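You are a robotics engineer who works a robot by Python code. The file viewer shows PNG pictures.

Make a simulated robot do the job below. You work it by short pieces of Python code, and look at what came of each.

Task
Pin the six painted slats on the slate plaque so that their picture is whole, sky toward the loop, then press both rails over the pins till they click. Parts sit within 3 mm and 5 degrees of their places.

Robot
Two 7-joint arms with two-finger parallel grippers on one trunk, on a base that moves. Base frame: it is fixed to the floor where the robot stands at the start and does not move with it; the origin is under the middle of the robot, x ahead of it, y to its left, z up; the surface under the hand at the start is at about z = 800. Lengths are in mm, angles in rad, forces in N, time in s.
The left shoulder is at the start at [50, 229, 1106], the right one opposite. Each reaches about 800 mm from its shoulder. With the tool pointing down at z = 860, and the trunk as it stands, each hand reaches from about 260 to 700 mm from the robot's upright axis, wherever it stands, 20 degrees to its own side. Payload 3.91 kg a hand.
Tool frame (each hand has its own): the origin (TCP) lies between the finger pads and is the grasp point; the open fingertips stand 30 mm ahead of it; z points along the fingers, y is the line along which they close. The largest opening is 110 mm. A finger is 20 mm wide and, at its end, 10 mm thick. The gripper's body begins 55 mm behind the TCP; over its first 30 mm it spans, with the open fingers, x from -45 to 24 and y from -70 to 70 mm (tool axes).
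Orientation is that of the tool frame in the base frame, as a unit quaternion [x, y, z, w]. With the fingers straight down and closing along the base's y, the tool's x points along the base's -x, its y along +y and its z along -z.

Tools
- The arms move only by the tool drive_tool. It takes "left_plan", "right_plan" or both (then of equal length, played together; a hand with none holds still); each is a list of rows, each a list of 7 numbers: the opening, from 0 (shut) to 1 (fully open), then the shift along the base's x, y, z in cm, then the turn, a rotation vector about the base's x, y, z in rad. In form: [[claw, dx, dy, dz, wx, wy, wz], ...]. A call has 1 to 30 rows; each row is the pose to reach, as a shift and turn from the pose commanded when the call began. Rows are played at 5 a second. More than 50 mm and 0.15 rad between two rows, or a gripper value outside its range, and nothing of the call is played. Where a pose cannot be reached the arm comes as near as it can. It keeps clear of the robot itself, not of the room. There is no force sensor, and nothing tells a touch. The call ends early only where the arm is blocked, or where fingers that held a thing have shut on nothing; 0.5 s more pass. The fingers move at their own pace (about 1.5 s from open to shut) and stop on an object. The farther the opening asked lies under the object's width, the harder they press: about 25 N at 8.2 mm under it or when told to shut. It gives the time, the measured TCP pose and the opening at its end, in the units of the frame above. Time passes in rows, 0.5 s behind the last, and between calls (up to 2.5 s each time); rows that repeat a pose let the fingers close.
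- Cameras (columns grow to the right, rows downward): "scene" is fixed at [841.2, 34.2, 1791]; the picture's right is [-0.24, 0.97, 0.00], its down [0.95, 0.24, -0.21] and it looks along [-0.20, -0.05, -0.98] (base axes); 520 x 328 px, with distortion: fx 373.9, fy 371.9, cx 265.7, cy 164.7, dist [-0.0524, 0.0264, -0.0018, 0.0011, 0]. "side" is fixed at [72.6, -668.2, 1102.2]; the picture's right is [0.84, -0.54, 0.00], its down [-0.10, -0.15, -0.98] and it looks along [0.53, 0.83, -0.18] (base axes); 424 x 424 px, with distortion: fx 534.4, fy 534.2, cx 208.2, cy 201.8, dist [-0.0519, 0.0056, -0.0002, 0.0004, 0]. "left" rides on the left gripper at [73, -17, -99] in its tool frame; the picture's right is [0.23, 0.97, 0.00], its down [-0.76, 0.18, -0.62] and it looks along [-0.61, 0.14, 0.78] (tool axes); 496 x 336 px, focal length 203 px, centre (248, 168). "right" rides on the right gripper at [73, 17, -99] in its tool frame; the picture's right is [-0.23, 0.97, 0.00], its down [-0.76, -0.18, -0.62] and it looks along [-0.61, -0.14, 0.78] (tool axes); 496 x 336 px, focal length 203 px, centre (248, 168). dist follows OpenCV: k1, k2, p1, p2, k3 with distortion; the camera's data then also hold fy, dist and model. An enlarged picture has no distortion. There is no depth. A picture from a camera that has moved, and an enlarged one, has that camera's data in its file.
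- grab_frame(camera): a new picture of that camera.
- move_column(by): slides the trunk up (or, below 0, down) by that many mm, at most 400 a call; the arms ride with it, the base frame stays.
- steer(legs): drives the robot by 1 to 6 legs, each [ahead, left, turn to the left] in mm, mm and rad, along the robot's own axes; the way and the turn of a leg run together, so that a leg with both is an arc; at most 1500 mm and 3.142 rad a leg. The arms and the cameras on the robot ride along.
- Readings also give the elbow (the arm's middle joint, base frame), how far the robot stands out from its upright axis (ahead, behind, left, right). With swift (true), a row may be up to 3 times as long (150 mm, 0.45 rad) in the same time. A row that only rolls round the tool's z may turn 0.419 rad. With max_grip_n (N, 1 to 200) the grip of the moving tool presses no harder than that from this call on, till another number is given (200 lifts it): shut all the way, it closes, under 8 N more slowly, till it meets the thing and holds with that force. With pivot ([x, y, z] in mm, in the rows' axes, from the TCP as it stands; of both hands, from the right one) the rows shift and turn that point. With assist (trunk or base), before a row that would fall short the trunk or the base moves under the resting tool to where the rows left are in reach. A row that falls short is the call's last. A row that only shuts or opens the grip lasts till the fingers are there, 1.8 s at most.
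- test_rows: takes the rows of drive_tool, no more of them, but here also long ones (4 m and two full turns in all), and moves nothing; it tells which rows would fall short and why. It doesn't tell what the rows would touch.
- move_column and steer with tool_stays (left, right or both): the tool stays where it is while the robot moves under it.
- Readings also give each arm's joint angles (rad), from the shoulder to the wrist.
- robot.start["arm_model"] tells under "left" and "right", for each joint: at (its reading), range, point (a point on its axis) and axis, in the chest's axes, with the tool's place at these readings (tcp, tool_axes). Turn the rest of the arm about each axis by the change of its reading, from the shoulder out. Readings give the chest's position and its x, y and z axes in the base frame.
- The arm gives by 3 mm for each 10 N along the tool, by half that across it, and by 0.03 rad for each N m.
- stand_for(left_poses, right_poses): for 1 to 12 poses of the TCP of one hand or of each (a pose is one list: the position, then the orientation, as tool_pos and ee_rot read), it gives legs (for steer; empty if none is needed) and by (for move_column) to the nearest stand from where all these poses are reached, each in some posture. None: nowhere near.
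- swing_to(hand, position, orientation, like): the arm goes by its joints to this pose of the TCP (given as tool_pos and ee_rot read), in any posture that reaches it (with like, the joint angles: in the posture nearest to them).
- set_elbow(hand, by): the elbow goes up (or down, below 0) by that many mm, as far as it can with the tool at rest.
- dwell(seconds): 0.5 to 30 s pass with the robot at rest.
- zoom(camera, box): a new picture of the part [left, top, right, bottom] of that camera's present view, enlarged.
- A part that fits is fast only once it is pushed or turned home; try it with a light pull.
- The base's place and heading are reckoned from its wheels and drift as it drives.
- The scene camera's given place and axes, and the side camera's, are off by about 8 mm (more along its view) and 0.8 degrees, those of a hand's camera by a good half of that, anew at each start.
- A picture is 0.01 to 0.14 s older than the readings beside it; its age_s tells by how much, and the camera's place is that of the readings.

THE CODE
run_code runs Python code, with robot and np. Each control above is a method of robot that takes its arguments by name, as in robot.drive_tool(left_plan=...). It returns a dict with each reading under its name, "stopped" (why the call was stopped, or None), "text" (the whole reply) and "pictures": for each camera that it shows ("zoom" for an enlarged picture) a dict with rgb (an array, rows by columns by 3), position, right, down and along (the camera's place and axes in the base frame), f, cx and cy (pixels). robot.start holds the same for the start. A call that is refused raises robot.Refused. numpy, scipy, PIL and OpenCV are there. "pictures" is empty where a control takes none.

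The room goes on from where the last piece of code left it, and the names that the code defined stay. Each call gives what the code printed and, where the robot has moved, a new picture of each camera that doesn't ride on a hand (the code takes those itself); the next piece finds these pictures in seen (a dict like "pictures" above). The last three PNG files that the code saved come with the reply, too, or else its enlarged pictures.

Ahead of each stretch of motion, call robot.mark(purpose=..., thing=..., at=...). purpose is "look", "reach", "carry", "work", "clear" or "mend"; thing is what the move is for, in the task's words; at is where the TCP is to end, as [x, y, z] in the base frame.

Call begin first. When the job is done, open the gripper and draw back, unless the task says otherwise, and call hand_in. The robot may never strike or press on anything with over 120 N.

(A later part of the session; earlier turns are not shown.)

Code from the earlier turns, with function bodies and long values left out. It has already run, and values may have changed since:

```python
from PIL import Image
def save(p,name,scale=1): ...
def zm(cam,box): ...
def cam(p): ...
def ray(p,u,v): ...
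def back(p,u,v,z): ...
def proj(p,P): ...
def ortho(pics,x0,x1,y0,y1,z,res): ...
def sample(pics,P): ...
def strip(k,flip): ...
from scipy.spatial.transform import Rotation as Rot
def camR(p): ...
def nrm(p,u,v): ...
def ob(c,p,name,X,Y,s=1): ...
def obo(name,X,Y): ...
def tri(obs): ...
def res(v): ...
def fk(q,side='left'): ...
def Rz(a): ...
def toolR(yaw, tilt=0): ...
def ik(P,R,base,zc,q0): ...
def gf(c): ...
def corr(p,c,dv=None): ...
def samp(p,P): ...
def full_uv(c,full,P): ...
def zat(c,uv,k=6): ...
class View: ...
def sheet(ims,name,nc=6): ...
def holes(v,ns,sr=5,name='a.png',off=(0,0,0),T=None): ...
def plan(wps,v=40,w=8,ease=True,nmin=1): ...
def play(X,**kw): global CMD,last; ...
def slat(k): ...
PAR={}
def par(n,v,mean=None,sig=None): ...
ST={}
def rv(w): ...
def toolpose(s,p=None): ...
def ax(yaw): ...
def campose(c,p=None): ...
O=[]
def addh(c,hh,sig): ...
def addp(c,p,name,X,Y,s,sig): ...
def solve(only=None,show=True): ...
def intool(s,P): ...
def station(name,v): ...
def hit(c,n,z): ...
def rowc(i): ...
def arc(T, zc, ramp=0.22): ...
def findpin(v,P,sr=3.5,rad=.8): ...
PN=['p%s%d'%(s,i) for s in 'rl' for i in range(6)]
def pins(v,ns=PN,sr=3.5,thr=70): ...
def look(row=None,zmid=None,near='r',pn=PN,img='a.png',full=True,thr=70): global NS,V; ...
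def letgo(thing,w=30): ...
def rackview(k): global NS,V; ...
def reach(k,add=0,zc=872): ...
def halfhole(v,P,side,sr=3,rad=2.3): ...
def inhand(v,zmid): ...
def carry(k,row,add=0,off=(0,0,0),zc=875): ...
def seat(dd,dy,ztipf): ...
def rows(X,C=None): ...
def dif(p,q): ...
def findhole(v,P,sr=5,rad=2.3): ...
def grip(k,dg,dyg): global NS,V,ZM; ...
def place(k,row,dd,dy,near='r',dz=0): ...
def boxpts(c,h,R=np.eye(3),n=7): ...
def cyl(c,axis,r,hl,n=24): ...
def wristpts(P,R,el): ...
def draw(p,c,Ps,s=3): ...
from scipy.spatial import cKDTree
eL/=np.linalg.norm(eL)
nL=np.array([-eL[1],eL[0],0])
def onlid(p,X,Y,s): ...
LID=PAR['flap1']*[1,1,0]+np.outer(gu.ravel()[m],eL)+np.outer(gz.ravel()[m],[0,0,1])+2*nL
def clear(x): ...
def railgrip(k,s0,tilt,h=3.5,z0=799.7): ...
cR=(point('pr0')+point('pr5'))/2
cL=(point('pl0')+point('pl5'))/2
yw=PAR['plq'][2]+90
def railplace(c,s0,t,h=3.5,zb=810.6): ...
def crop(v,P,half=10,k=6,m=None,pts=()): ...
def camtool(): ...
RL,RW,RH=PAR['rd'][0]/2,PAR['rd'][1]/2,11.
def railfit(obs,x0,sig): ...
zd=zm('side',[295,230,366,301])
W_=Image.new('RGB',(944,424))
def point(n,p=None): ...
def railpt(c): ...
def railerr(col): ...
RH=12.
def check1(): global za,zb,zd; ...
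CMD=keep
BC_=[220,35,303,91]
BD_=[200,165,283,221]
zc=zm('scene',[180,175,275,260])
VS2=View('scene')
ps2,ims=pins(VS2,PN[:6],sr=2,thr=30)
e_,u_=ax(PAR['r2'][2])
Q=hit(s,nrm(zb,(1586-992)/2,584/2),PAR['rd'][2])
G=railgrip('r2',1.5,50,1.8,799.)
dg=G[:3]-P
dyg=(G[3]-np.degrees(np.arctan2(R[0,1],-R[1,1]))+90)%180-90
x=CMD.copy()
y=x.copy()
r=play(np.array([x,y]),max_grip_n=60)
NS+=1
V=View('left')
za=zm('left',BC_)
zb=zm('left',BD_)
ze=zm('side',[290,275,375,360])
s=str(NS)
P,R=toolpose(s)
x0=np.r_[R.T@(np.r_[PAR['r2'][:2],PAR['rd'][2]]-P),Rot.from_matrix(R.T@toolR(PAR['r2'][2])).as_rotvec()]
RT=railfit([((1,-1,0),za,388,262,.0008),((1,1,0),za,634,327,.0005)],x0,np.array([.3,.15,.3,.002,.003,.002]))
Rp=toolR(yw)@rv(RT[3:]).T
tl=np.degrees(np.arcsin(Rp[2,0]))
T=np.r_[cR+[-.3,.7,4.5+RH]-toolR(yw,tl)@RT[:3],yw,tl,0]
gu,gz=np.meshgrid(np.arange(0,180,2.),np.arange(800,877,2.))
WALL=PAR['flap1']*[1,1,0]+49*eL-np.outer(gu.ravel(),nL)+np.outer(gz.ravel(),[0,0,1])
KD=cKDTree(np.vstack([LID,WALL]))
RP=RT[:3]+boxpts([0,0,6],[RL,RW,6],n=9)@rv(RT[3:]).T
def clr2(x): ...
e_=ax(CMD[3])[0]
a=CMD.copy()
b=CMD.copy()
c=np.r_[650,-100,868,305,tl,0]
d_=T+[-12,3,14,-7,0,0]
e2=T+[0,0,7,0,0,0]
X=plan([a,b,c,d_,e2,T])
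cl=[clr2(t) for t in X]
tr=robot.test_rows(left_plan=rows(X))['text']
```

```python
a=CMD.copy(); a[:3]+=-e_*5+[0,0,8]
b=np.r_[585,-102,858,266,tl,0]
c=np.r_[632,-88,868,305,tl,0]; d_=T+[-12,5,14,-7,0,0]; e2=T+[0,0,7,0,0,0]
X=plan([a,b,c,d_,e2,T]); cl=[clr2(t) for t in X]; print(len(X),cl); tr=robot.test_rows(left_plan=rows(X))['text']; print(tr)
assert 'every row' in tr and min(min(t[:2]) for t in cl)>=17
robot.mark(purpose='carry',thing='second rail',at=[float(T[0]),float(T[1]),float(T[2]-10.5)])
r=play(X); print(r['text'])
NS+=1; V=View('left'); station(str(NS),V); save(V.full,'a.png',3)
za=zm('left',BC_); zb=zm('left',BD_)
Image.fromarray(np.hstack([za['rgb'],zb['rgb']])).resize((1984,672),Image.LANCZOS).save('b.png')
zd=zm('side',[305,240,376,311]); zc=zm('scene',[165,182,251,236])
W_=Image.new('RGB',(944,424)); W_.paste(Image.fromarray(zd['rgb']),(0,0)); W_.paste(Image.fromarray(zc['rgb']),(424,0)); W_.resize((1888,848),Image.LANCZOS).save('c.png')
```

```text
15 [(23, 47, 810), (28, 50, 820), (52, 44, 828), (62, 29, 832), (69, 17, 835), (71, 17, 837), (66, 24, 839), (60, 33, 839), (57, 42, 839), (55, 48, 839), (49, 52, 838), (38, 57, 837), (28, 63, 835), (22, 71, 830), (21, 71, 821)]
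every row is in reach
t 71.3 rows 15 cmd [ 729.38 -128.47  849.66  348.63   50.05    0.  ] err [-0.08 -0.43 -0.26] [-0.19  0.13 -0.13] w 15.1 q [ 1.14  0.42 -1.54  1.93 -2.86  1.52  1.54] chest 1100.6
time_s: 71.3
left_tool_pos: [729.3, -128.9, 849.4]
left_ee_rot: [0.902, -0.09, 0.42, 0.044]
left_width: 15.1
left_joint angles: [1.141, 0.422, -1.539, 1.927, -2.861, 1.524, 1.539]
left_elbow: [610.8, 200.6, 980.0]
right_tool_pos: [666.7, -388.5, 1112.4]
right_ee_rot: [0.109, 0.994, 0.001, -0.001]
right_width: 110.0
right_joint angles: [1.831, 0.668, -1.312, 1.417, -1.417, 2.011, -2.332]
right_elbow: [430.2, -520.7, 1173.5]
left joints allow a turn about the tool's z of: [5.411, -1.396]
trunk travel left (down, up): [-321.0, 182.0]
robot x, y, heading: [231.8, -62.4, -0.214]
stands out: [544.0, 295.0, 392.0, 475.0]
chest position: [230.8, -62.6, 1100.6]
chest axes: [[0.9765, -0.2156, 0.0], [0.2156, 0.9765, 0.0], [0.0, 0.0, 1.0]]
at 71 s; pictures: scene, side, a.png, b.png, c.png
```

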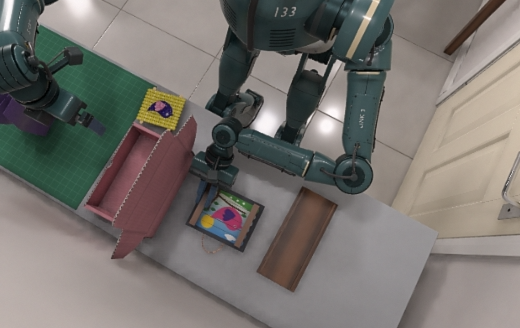

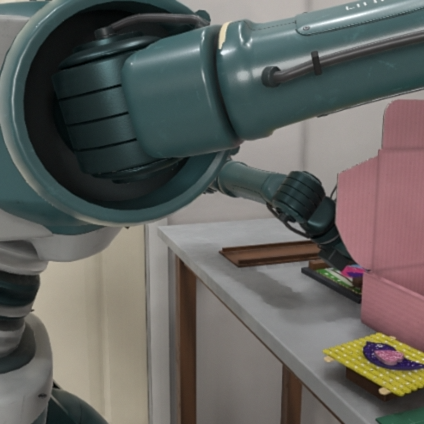

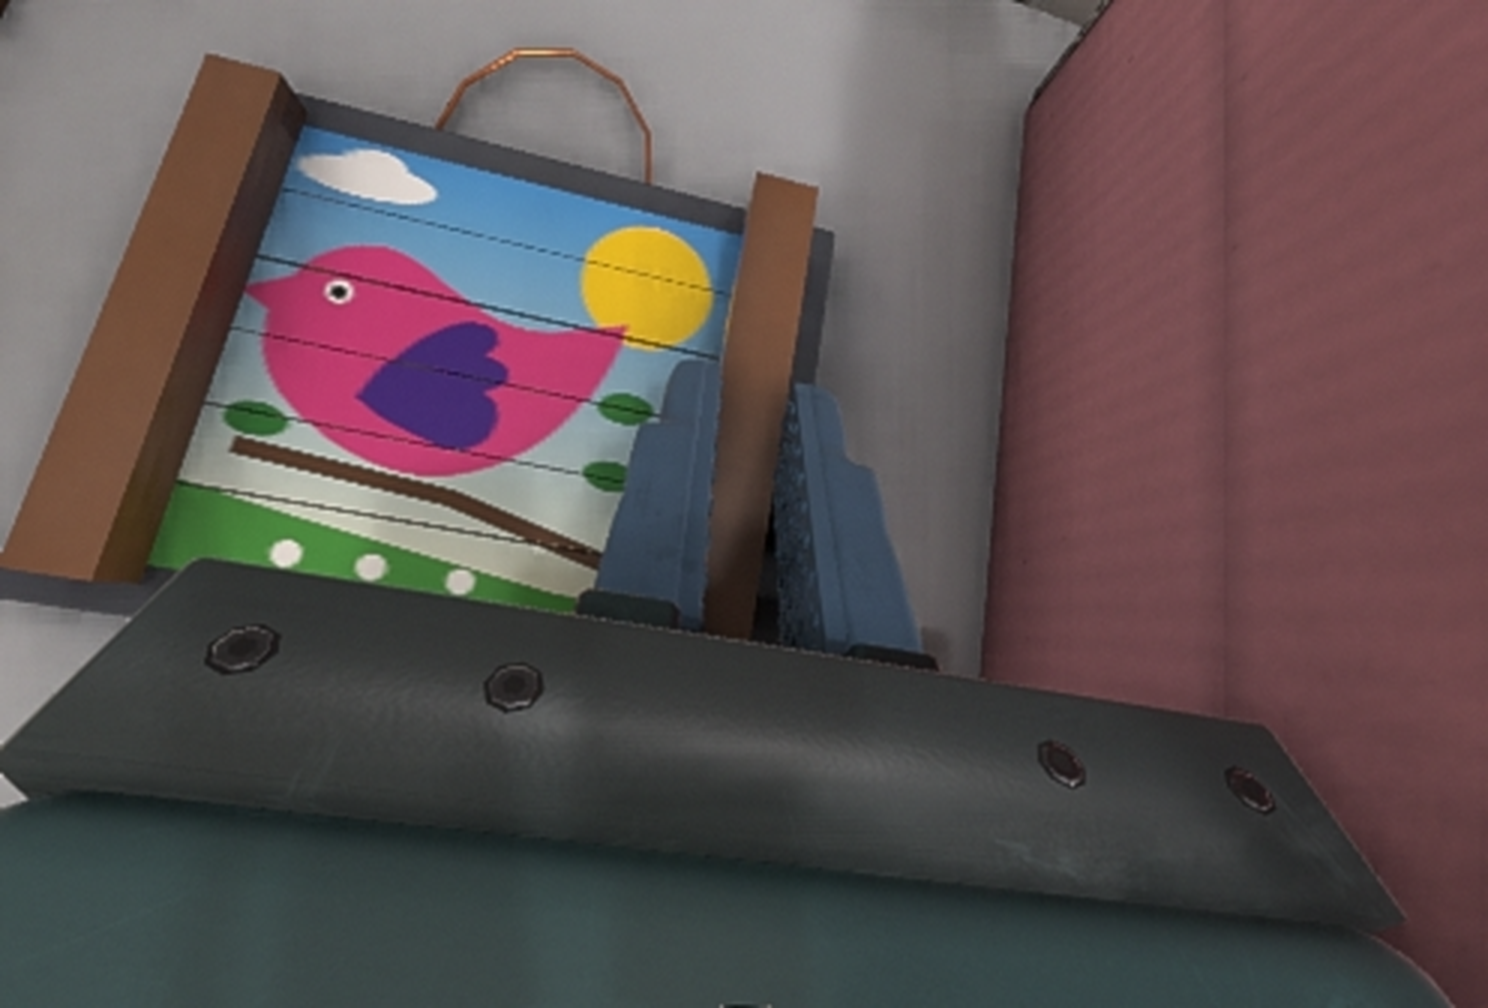

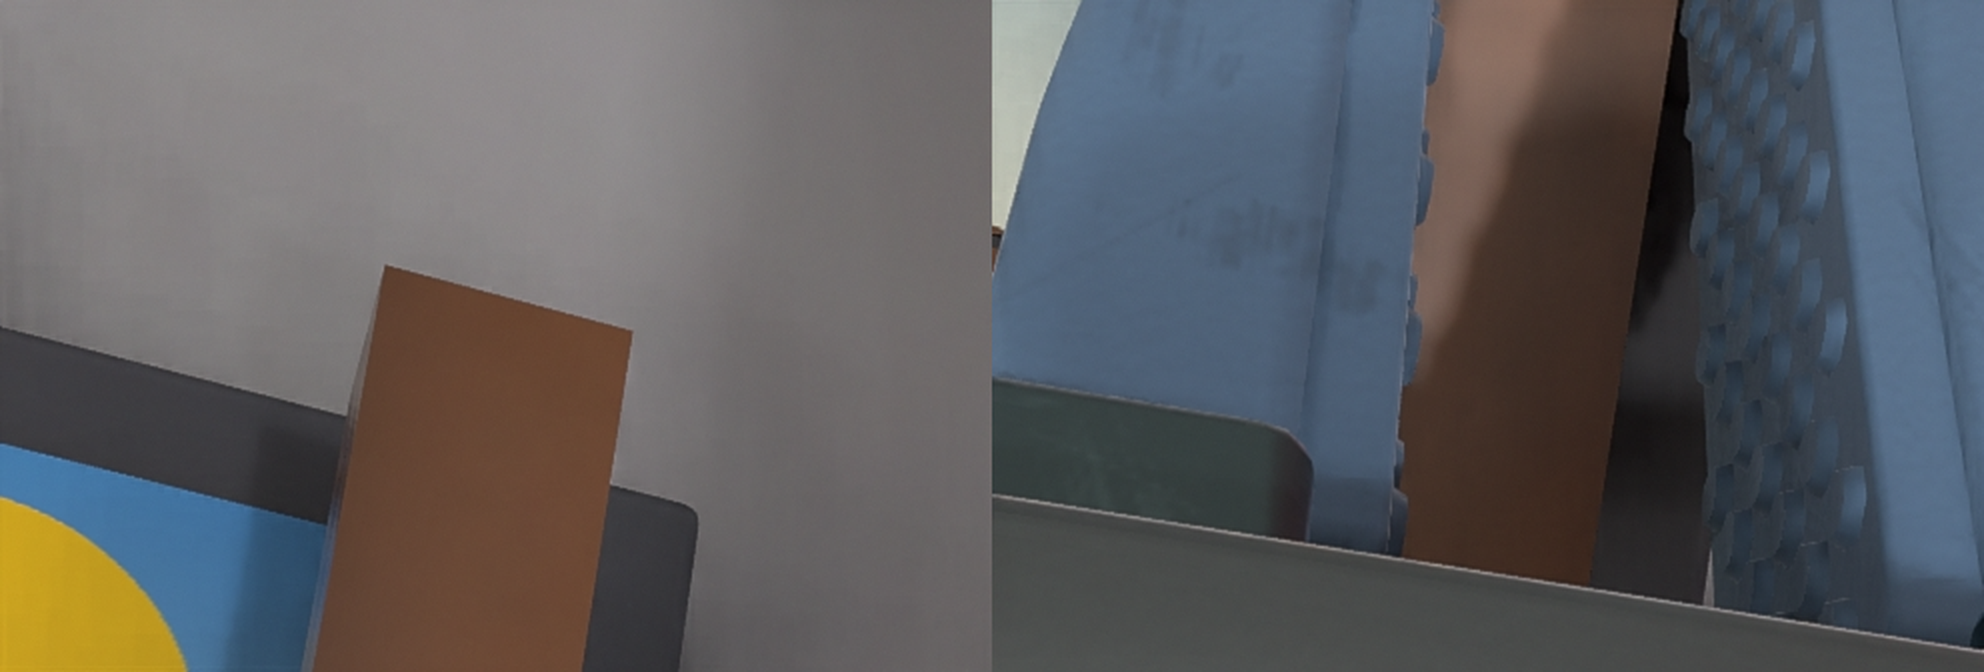

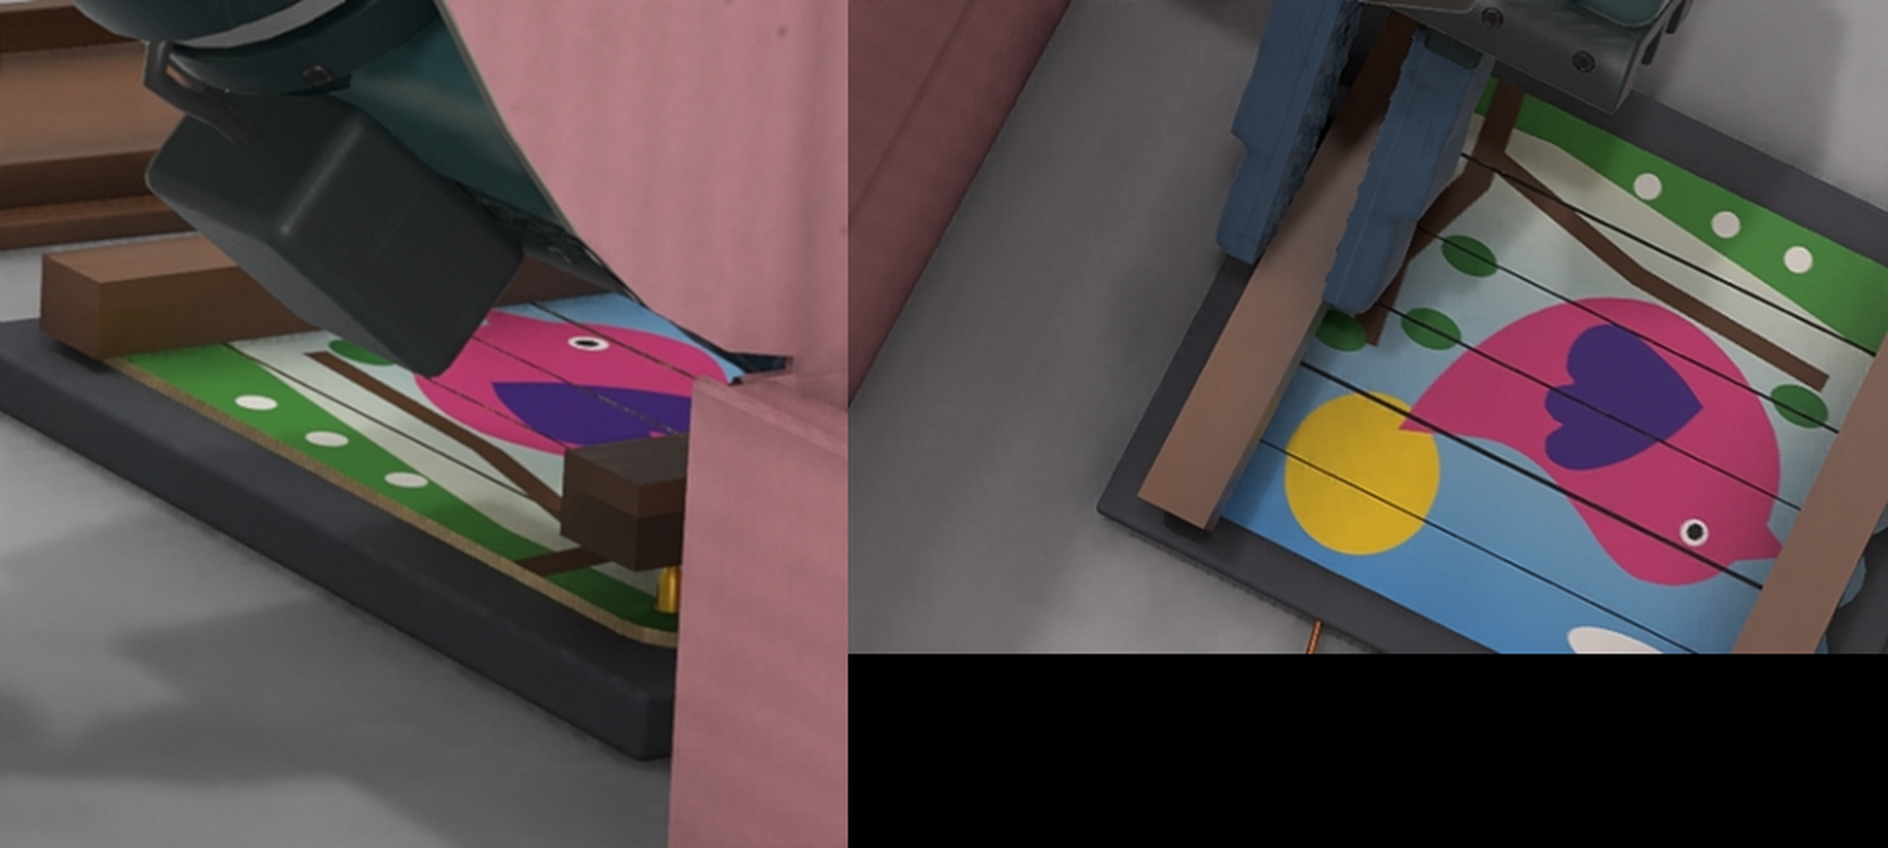

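```python
s=str(NS); PAR['plq'][:2]+=[-.07,.12]; ZT=PAR['ztip'][0]-6.5
VS3=View('scene',[zc]); q=corr(zc,'scene'); LM={}
for n,(X_,Y_) in dict(eye=(1694,531),m1=(1647,186),m2=(1726,224),m3=(1798,259)).items():
    h=findhole(VS3,back(q,(X_-848)/2,Y_/2,ZT),2,3.1); par(n,h['Q']); LM[n]=h['r']; print(n,h['Q'],h['r'],h['err'])
def marks(v):
    ims=[]
    for n in LM:
        h=findhole(v,PAR[n],3,LM[n]); ims.append(h['vis']); ok=h['err']<.06 and abs(h['r']-LM[n])<.2
        print(n,(h['Q']-PAR[n])[:2],round(h['r'],2),ok)
        if ok: O.append((v.st,n,h['n'],.0004))
    sheet(ims,'a.png',4)
marks(V)
RT=railfit([((1,-1,0),za,386,265,.0006),((1,1,0),za,633,331,.0005)],RT,np.array([.1,.1,.1,.002,.01,.002]))
for c,cam_,p,X_,Y_ in [((-1,-1,0),'side',zd,565,449),((-1,1,0),'side',zd,640,484),((-1,1,1),'side',zd,637,571),((-1,-1,1),'side',zd,562,535),((1,1,0),'scene',zc,1138-848,495),((1,-1,0),'scene',zc,1205-848,528)]:
    print(c,proj(corr(p,cam_),point(('t',s,railpt(c))))*2,X_,Y_); addp(cam_,p,('t',s,railpt(c)),X_,Y_,2,.0002)
solve(only=['d'+s],show=[]); dd,dy=railerr('r'); print('tool-cmd',toolpose(s)[0]-CMD[:3])
print(robot.test_rows(left_plan=rows(np.array([CMD-[0,0,d_,0,0,0] for d_ in(5,10,15,20)])))['text'])
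```

```text
eye [786.84 -38.24 810.62] 2.9232153477014196 0.05232627446451606
m1 [715.59 -68.31 810.62] 2.9949444368186118 0.05119888944524842
m2 [719.5  -49.12 810.62] 2.995568656174206 0.07716284627822176
m3 [723.08 -31.51 810.62] 3.017498495070292 0.08521230436974037
eye [ 0.9 -0.2] 2.99 True
m1 [ 0.21 -0.47] 3.02 True
m2 [ 0.25 -0.37] 3.06 False
m3 [ 0.32 -0.18] 3.05 False
rail in tool [ 2.7   0.11 28.31] [ -0.03 -50.35   0.06] res [-0.6 -0.2  0.4  0.1 -0.1  0.1  0.  -0.  -0.5  0.1]
(-1, -1, 0) [568.23 438.46] 565 449
(-1, 1, 0) [643.37 474.2 ] 640 484
(-1, 1, 1) [638.43 561.51] 637 571
(-1, -1, 1) [563.56 524.34] 562 535
(1, 1, 0) [284.14 493.88] 290 495
(1, -1, 0) [350.57 526.8 ] 357 528
rms 1.26 [('5', 'pr0', array([1.9, 3.3])), ('5', 'pr2', array([0.4, 2.7])), ('5', 'pr5', array([-0.1,  2.6])), ('scene', 'pl5', array([ 2.7, -0.1])), ('6', 'pr0', array([0.9, 3.1])), ('6', 'pr2', array([0.7, 2.6])), ('6', 'pr3', array([0.4, 2.8])), ('6', 'pr4', array([0.1, 2.9])), ('7', 'pr0', array([0.7, 3.2])), ('7', 'pr1', array([1. , 2.7])), ('7', 'pr2', array([1.2, 3. ])), ('7', 'pr3', array([0.8, 2.5])), ('7', 'pr4', array([-0.1,  2.9])), ('10', 'pr0', array([2.1, 2.7])), ('10', 'pr1', array([0.8, 3.4])), ('10', 'pr4', array([-0.1,  2.9])), ('10', 'pr5', array([0.6, 2.7])), ('11', 'pr0', array([1.9, 3.2])), ('11', 'pr1', array([1.2, 3. ])), ('11', 'pr2', array([0.7, 2.9])), ('11', 'pr3', array([0.2, 2.7])), ('11', 'pr4', array([0.8, 2.6])), ('14', 'pl1', array([-1.1, -3.1])), ('14', 'pl2', array([-0.8, -3. ])), ('14', 'pl3', array([-1.6, -3. ])), ('14', 'pl4', array([-2.3, -2.9])), ('15', 'pl0', array([-0.5, -3.1])), ('15', 'pl1', array([-1.2, -3. ])), ('15', 'pl3', array([-1. , -2.6])), ('15', 'pl4', array([-2.4, -3.4])), ('18', 'pl0', array([ 0.1, -2.8])), ('18', 'pl1', array([-1.2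, -2.5])), ('18', 'pl2', array([-1.1, -3.1])), ('18', 'pl3', array([-1.4, -2.8])), ('18', 'pl4', array([-1.5, -2.5])), ('18', 'pl5', array([-1.8, -3.2])), ('19', 'pl2', array([-1.3, -3.4])), ('19', 'pl4', array([-1.1, -3.6])), ('19', 'pl5', array([-2.1, -2.9])), ('22', 'pr2', array([3. , 2.6])), ('22', 'pr3', array([1.3, 2.9])), ('22', 'pr4', array([0.3, 3.2])), ('22', 'pr5', array([0.9, 2.7])), ('23', 'pr2', array([2.1, 3.1])), ('23', 'pr3', array([1.9, 3.2])), ('23', 'pr4', array([0.8, 3.3])), ('23', 'pr5', array([1.1, 2.7])), ('26', 'pr3', array([1.8, 3. ])), ('26', 'pr4', array([1.1, 2.6])), ('26', 'pr5', array([1.6, 3.1])), ('27', 'pr3', array([2.8, 3. ])), ('27', 'pr4', array([1.3, 3.1])), ('27', 'pr5', array([0.8, 3.2])), ('30', 'pr0', array([-2.5,  0.8])), ('30', 'pr4', array([-2.6,  0.5])), ('31', 'pr0', array([-2.9,  0.4])), ('31', 'pr1', array([-2.6,  1.1])), ('32', 'pr0', array([-2.8,  1. ])), ('33', 'pr0', array([-2.5,  1. ])), ('33', 'pr4', array([-2.5,  0.2]))]
pin tip - rail bottom [ 0.47  1.07 -3.04] [ 0.44  0.93 -3.51] dyaw 0.09
tool-cmd [-0.11 -1.45 -1.16]
every row is in reach
at 71 s; pictures: scene, side, a.png
```

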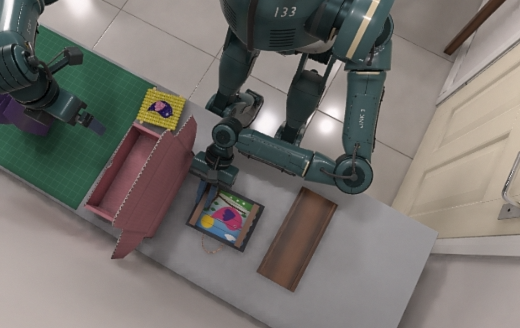

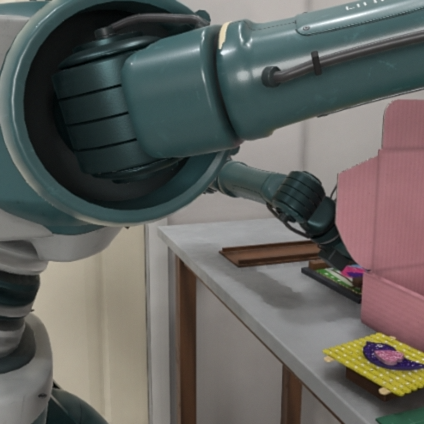

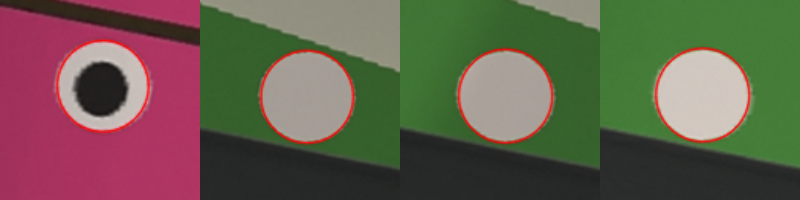

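```python
O_old=list(O); O[:]=[o_ for o_ in O if o_[0]==s or (isinstance(o_[1],tuple) and o_[1][1]==s)]
def marks(v):
    ims=[]
    for n in LM:
        h=findhole(v,PAR[n],3,LM[n]); ims.append(h['vis']); ok=h['err']<.1 and abs(h['r']-LM[n])<.2
        if ok: O.append((v.st,n,h['n'],.0006))
        else: print(n,'not found')
O[:]=[o_ for o_ in O if o_[0]!=s]; marks(V)
solve(only=['d'+s],show=['d'+s]); dd,dy=railerr('r'); print(ST[s][0]-CMD[:3],toolpose(s)[0]-CMD[:3])
for c,cam_,p,X_,Y_ in [((-1,-1,0),'side',zd,565,449),((-1,1,0),'side',zd,640,484),((1,1,0),'scene',zc,1138-848,495),((1,-1,0),'scene',zc,1205-848,528)]:
    print(c,proj(corr(p,cam_),point(('t',s,railpt(c))))*2,X_,Y_)
# the seated first rail as seen from above, against its pins
q=corr(zm('scene',[180,175,275,260]),'scene'); cL=(point('pl0')+point('pl5'))/2; cR=(point('pr0')+point('pr5'))/2
print([(back(q,a/3,b/3,823)-cL)@np.array(ax(yw)).T for a,b in[(1087,327),(1150,357),(918,836),(854,804)]])
```

```text
rms 1.07 []
d37 [-1.04  0.27  1.34  0.   -0.09 -0.08] +- [0.08 0.07 0.09]
pin tip - rail bottom [ 0.48  1.04 -3.03] [ 0.45  0.9  -3.53] dyaw 0.09
[-0.13 -2.21  0.38] [-0.11 -1.44 -1.15]
(-1, -1, 0) [563.39 447.71] 565 449
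(-1, 1, 0) [638.53 483.69] 640 484
(1, 1, 0) [289.54 495.75] 290 495
(1, -1, 0) [355.92 528.49] 357 528
[array([-59.82,  -7.74]), array([-59.87,   8.39]), array([59.78,  8.07]), array([59.67, -8.04])]
at 71 s; pictures: 442_zoom.png
```

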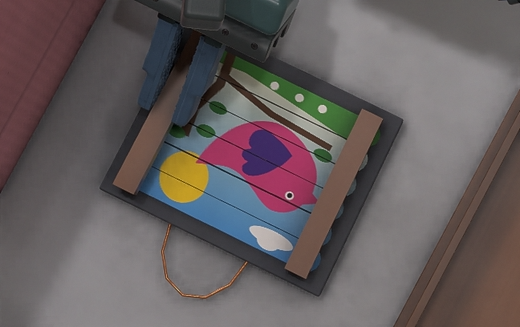

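```python
x=CMD.copy(); x[:2]+=[.45,.8]; x[3]+=dy*.5; x[2]-=1.7; m=x.copy(); m[2]-=3; y=x.copy(); y[2]=839.3; m2=(m+y)/2
robot.mark(purpose='work',thing='second rail',at=[float(t) for t in y[:3]])
play(np.array([x,m,m2,y]))
def check2():
    global NS,V,za,zb,zd,zc,s
    NS+=1; s=str(NS); V=View('left'); station(s,V); O[:]=[]; marks(V); solve(only=['d'+s],show=[]); print('tool',toolpose(s)[0],'tool-cmd',toolpose(s)[0]-CMD[:3]); railerr('r')
    za=zm('left',BC_); zb=zm('left',BD_)
    Image.fromarray(np.hstack([za['rgb'],zb['rgb']])).resize((1984,672),Image.LANCZOS).save('b.png')
    zd=zm('side',[305,240,376,311]); zc=zm('scene',[165,182,251,236])
    W_=Image.new('RGB',(944,424)); W_.paste(Image.fromarray(zd['rgb']),(0,0)); W_.paste(Image.fromarray(zc['rgb']),(424,0)); W_.resize((1888,848),Image.LANCZOS).save('c.png')
check2()
```

```text
t 72.3 rows 4 cmd [ 729.83 -127.67  839.3   348.67   50.05    0.  ] err [-1.43 -0.53  2.1 ] [-0.44 -0.2  -0.26] w 15.1 q [ 1.17  0.43 -1.59  1.92 -2.86  1.5   1.58] chest 1100.4
rms 0.61 []
tool [ 728.67 -128.87  840.7 ] tool-cmd [-1.16 -1.19  1.4 ]
pin tip - rail bottom [0.96 0.24 4.36] [ 0.89 -0.11  4.43] dyaw 0.22
at 72 s; pictures: scene, side, b.png, c.png
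```

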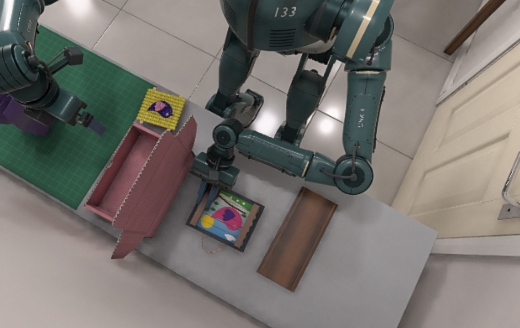

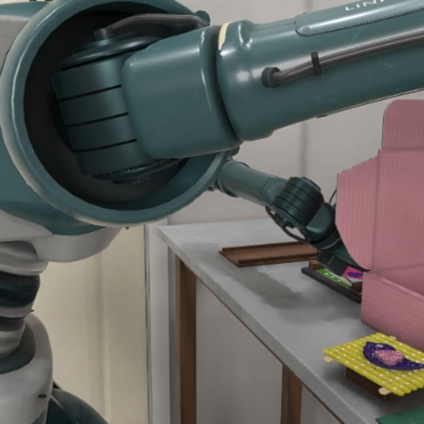

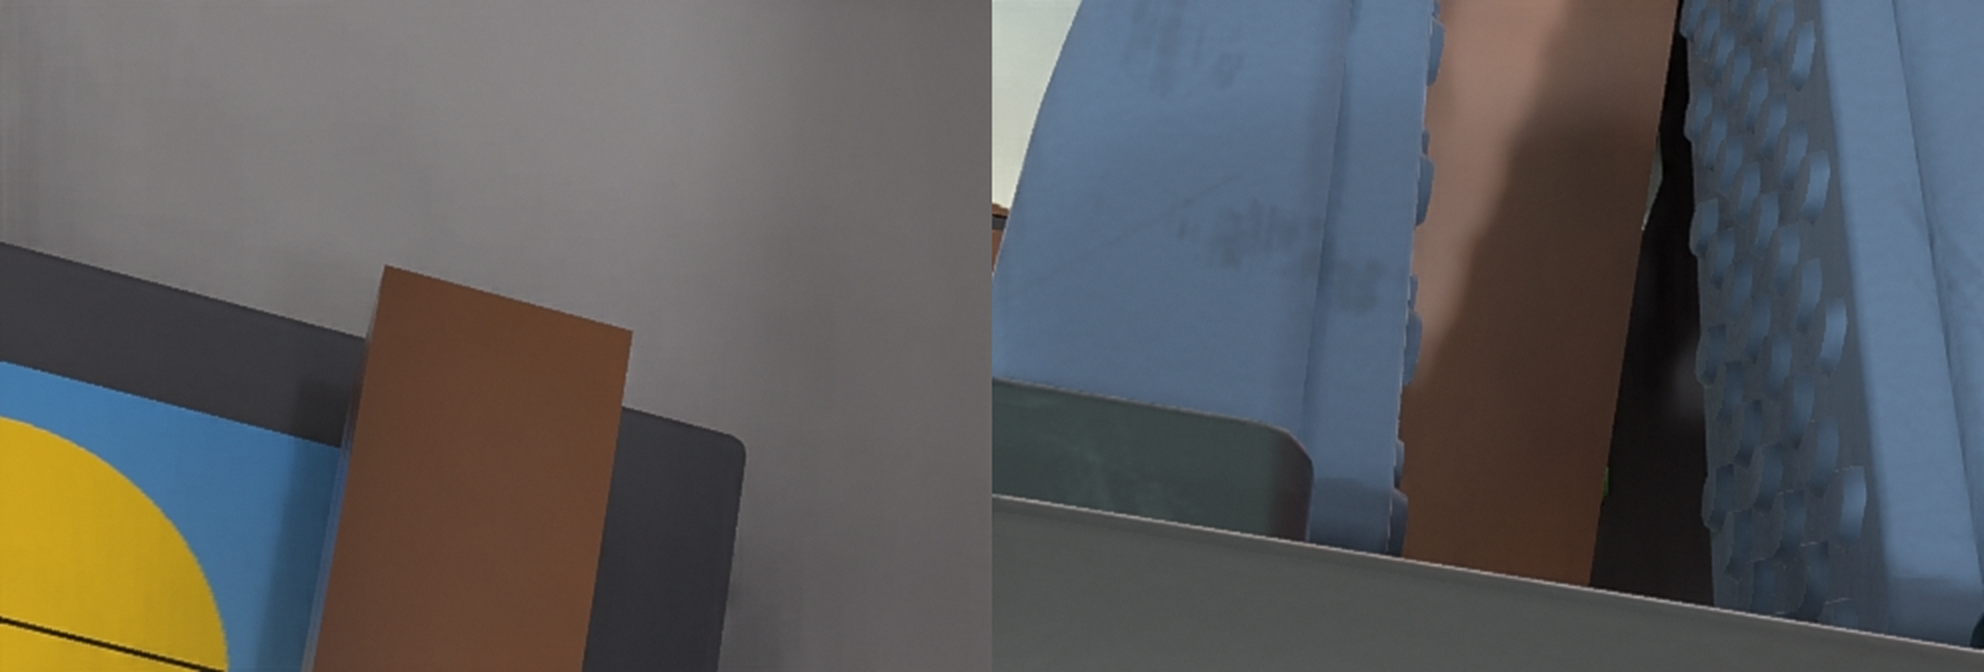

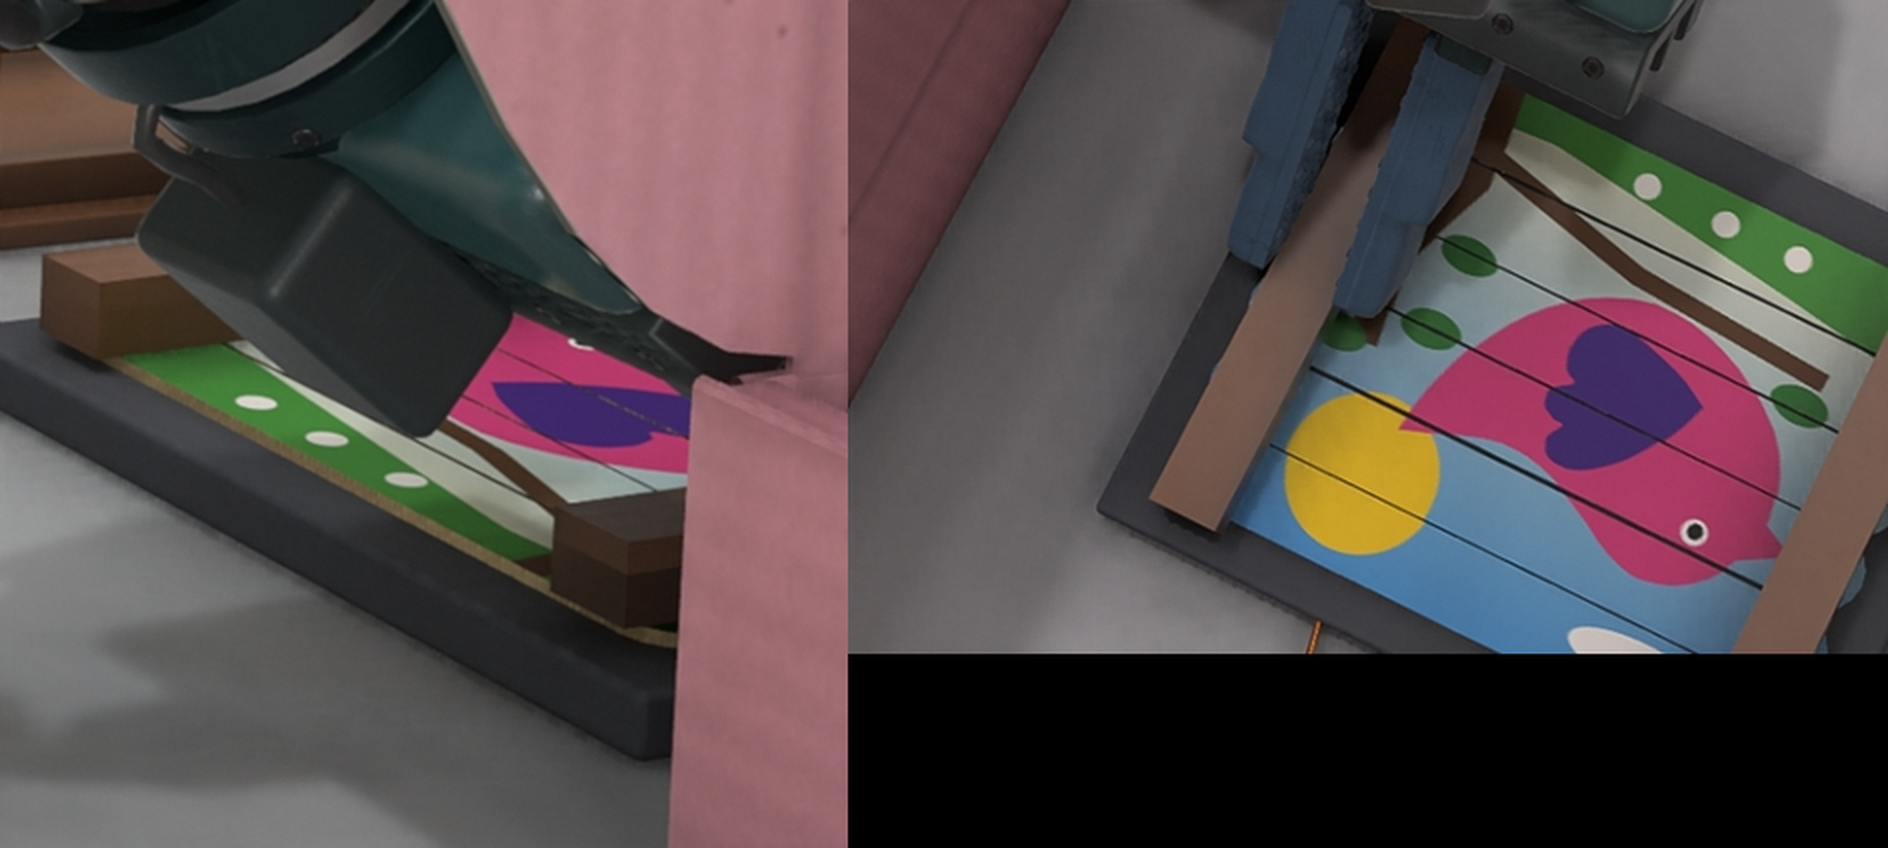

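```python
x=CMD.copy(); y=x.copy(); y[:3]=[732.0,-127.9,832.0]; y[3]+=.15
robot.mark(purpose='work',thing='second rail',at=[729.6,-128.8,839.0])
play(np.array([x+(y-x)*t for t in(.27,.54,.8,1)])); check2(); zd0=zd
```

```text
t 73.5 rows 4 cmd [ 732.   -127.9   832.    348.82   50.05    0.  ] err [-2.3 -1.   8.9] [-0.24 -0.89 -0.17] w 15.1 q [ 1.19  0.42 -1.62  1.91 -2.86  1.5   1.61] chest 1100.0
rms 0.42 []
tool [ 728.86 -129.03  838.81] tool-cmd [-3.14 -1.13  6.81]
pin tip - rail bottom [0.42 0.02 5.57] [0.42 0.01 6.54] dyaw 0.01
at 73 s; pictures: scene, side, b.png, c.png
```

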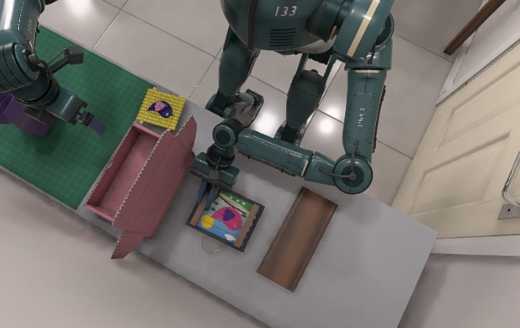

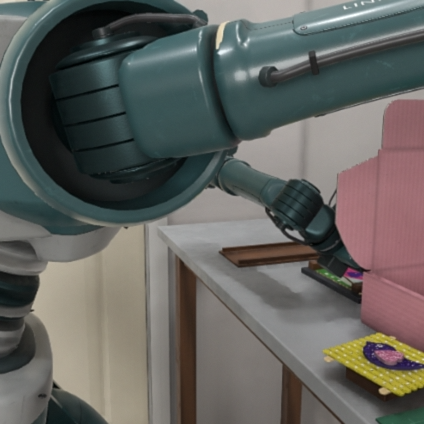

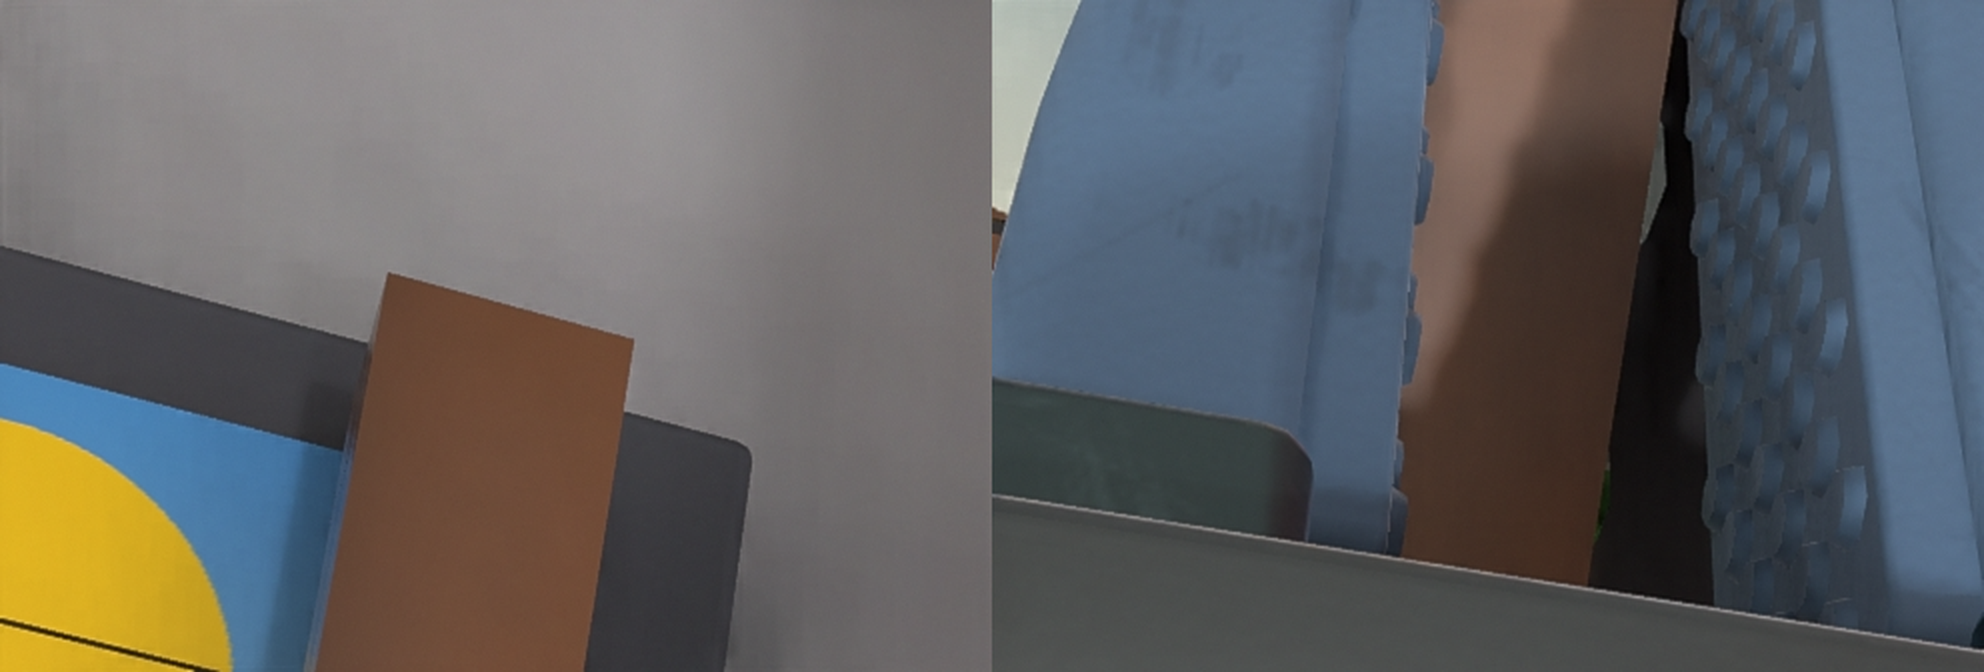

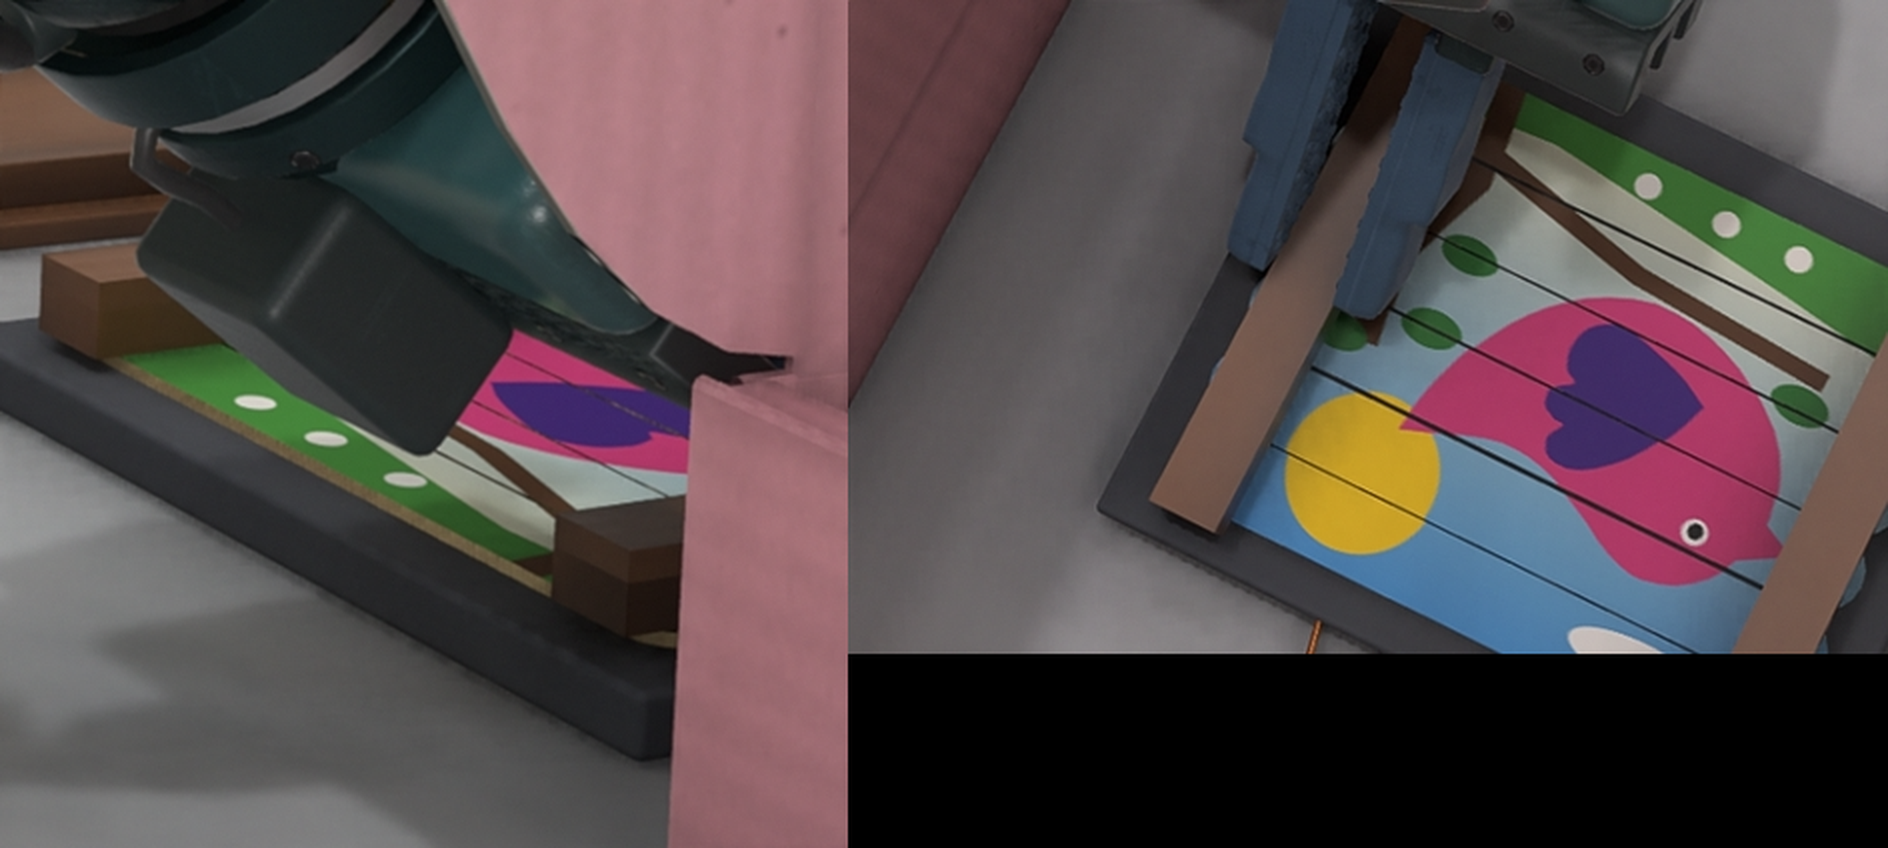

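```python
x=CMD.copy(); y=x.copy(); y[:3]=[729.2,-127.6,843.3]
robot.mark(purpose='work',thing='second rail',at=[float(t) for t in y[:3]])
play(np.array([x+(y-x)*t for t in(.35,.65,.85,1)])); check2()
Image.fromarray(dif(zd0,zd)).resize((848,848)).save('a.png')
```

```text
t 74.7 rows 4 cmd [ 729.2  -127.6   843.3   348.82   50.05    0.  ] err [-0.3 -0.8 -1.3] [-0.15  0.03 -0.16] w 15.1 q [ 1.24  0.42 -1.67  1.92 -2.81  1.49  1.65] chest 1100.1
rms 0.32 []
tool [ 729.29 -129.14  840.42] tool-cmd [ 0.09 -1.54 -2.88]
pin tip - rail bottom [ 0.39 -0.07  5.07] [0.44 0.18 4.57] dyaw -0.16
at 75 s; pictures: scene, side, b.png, c.png, a.png
```

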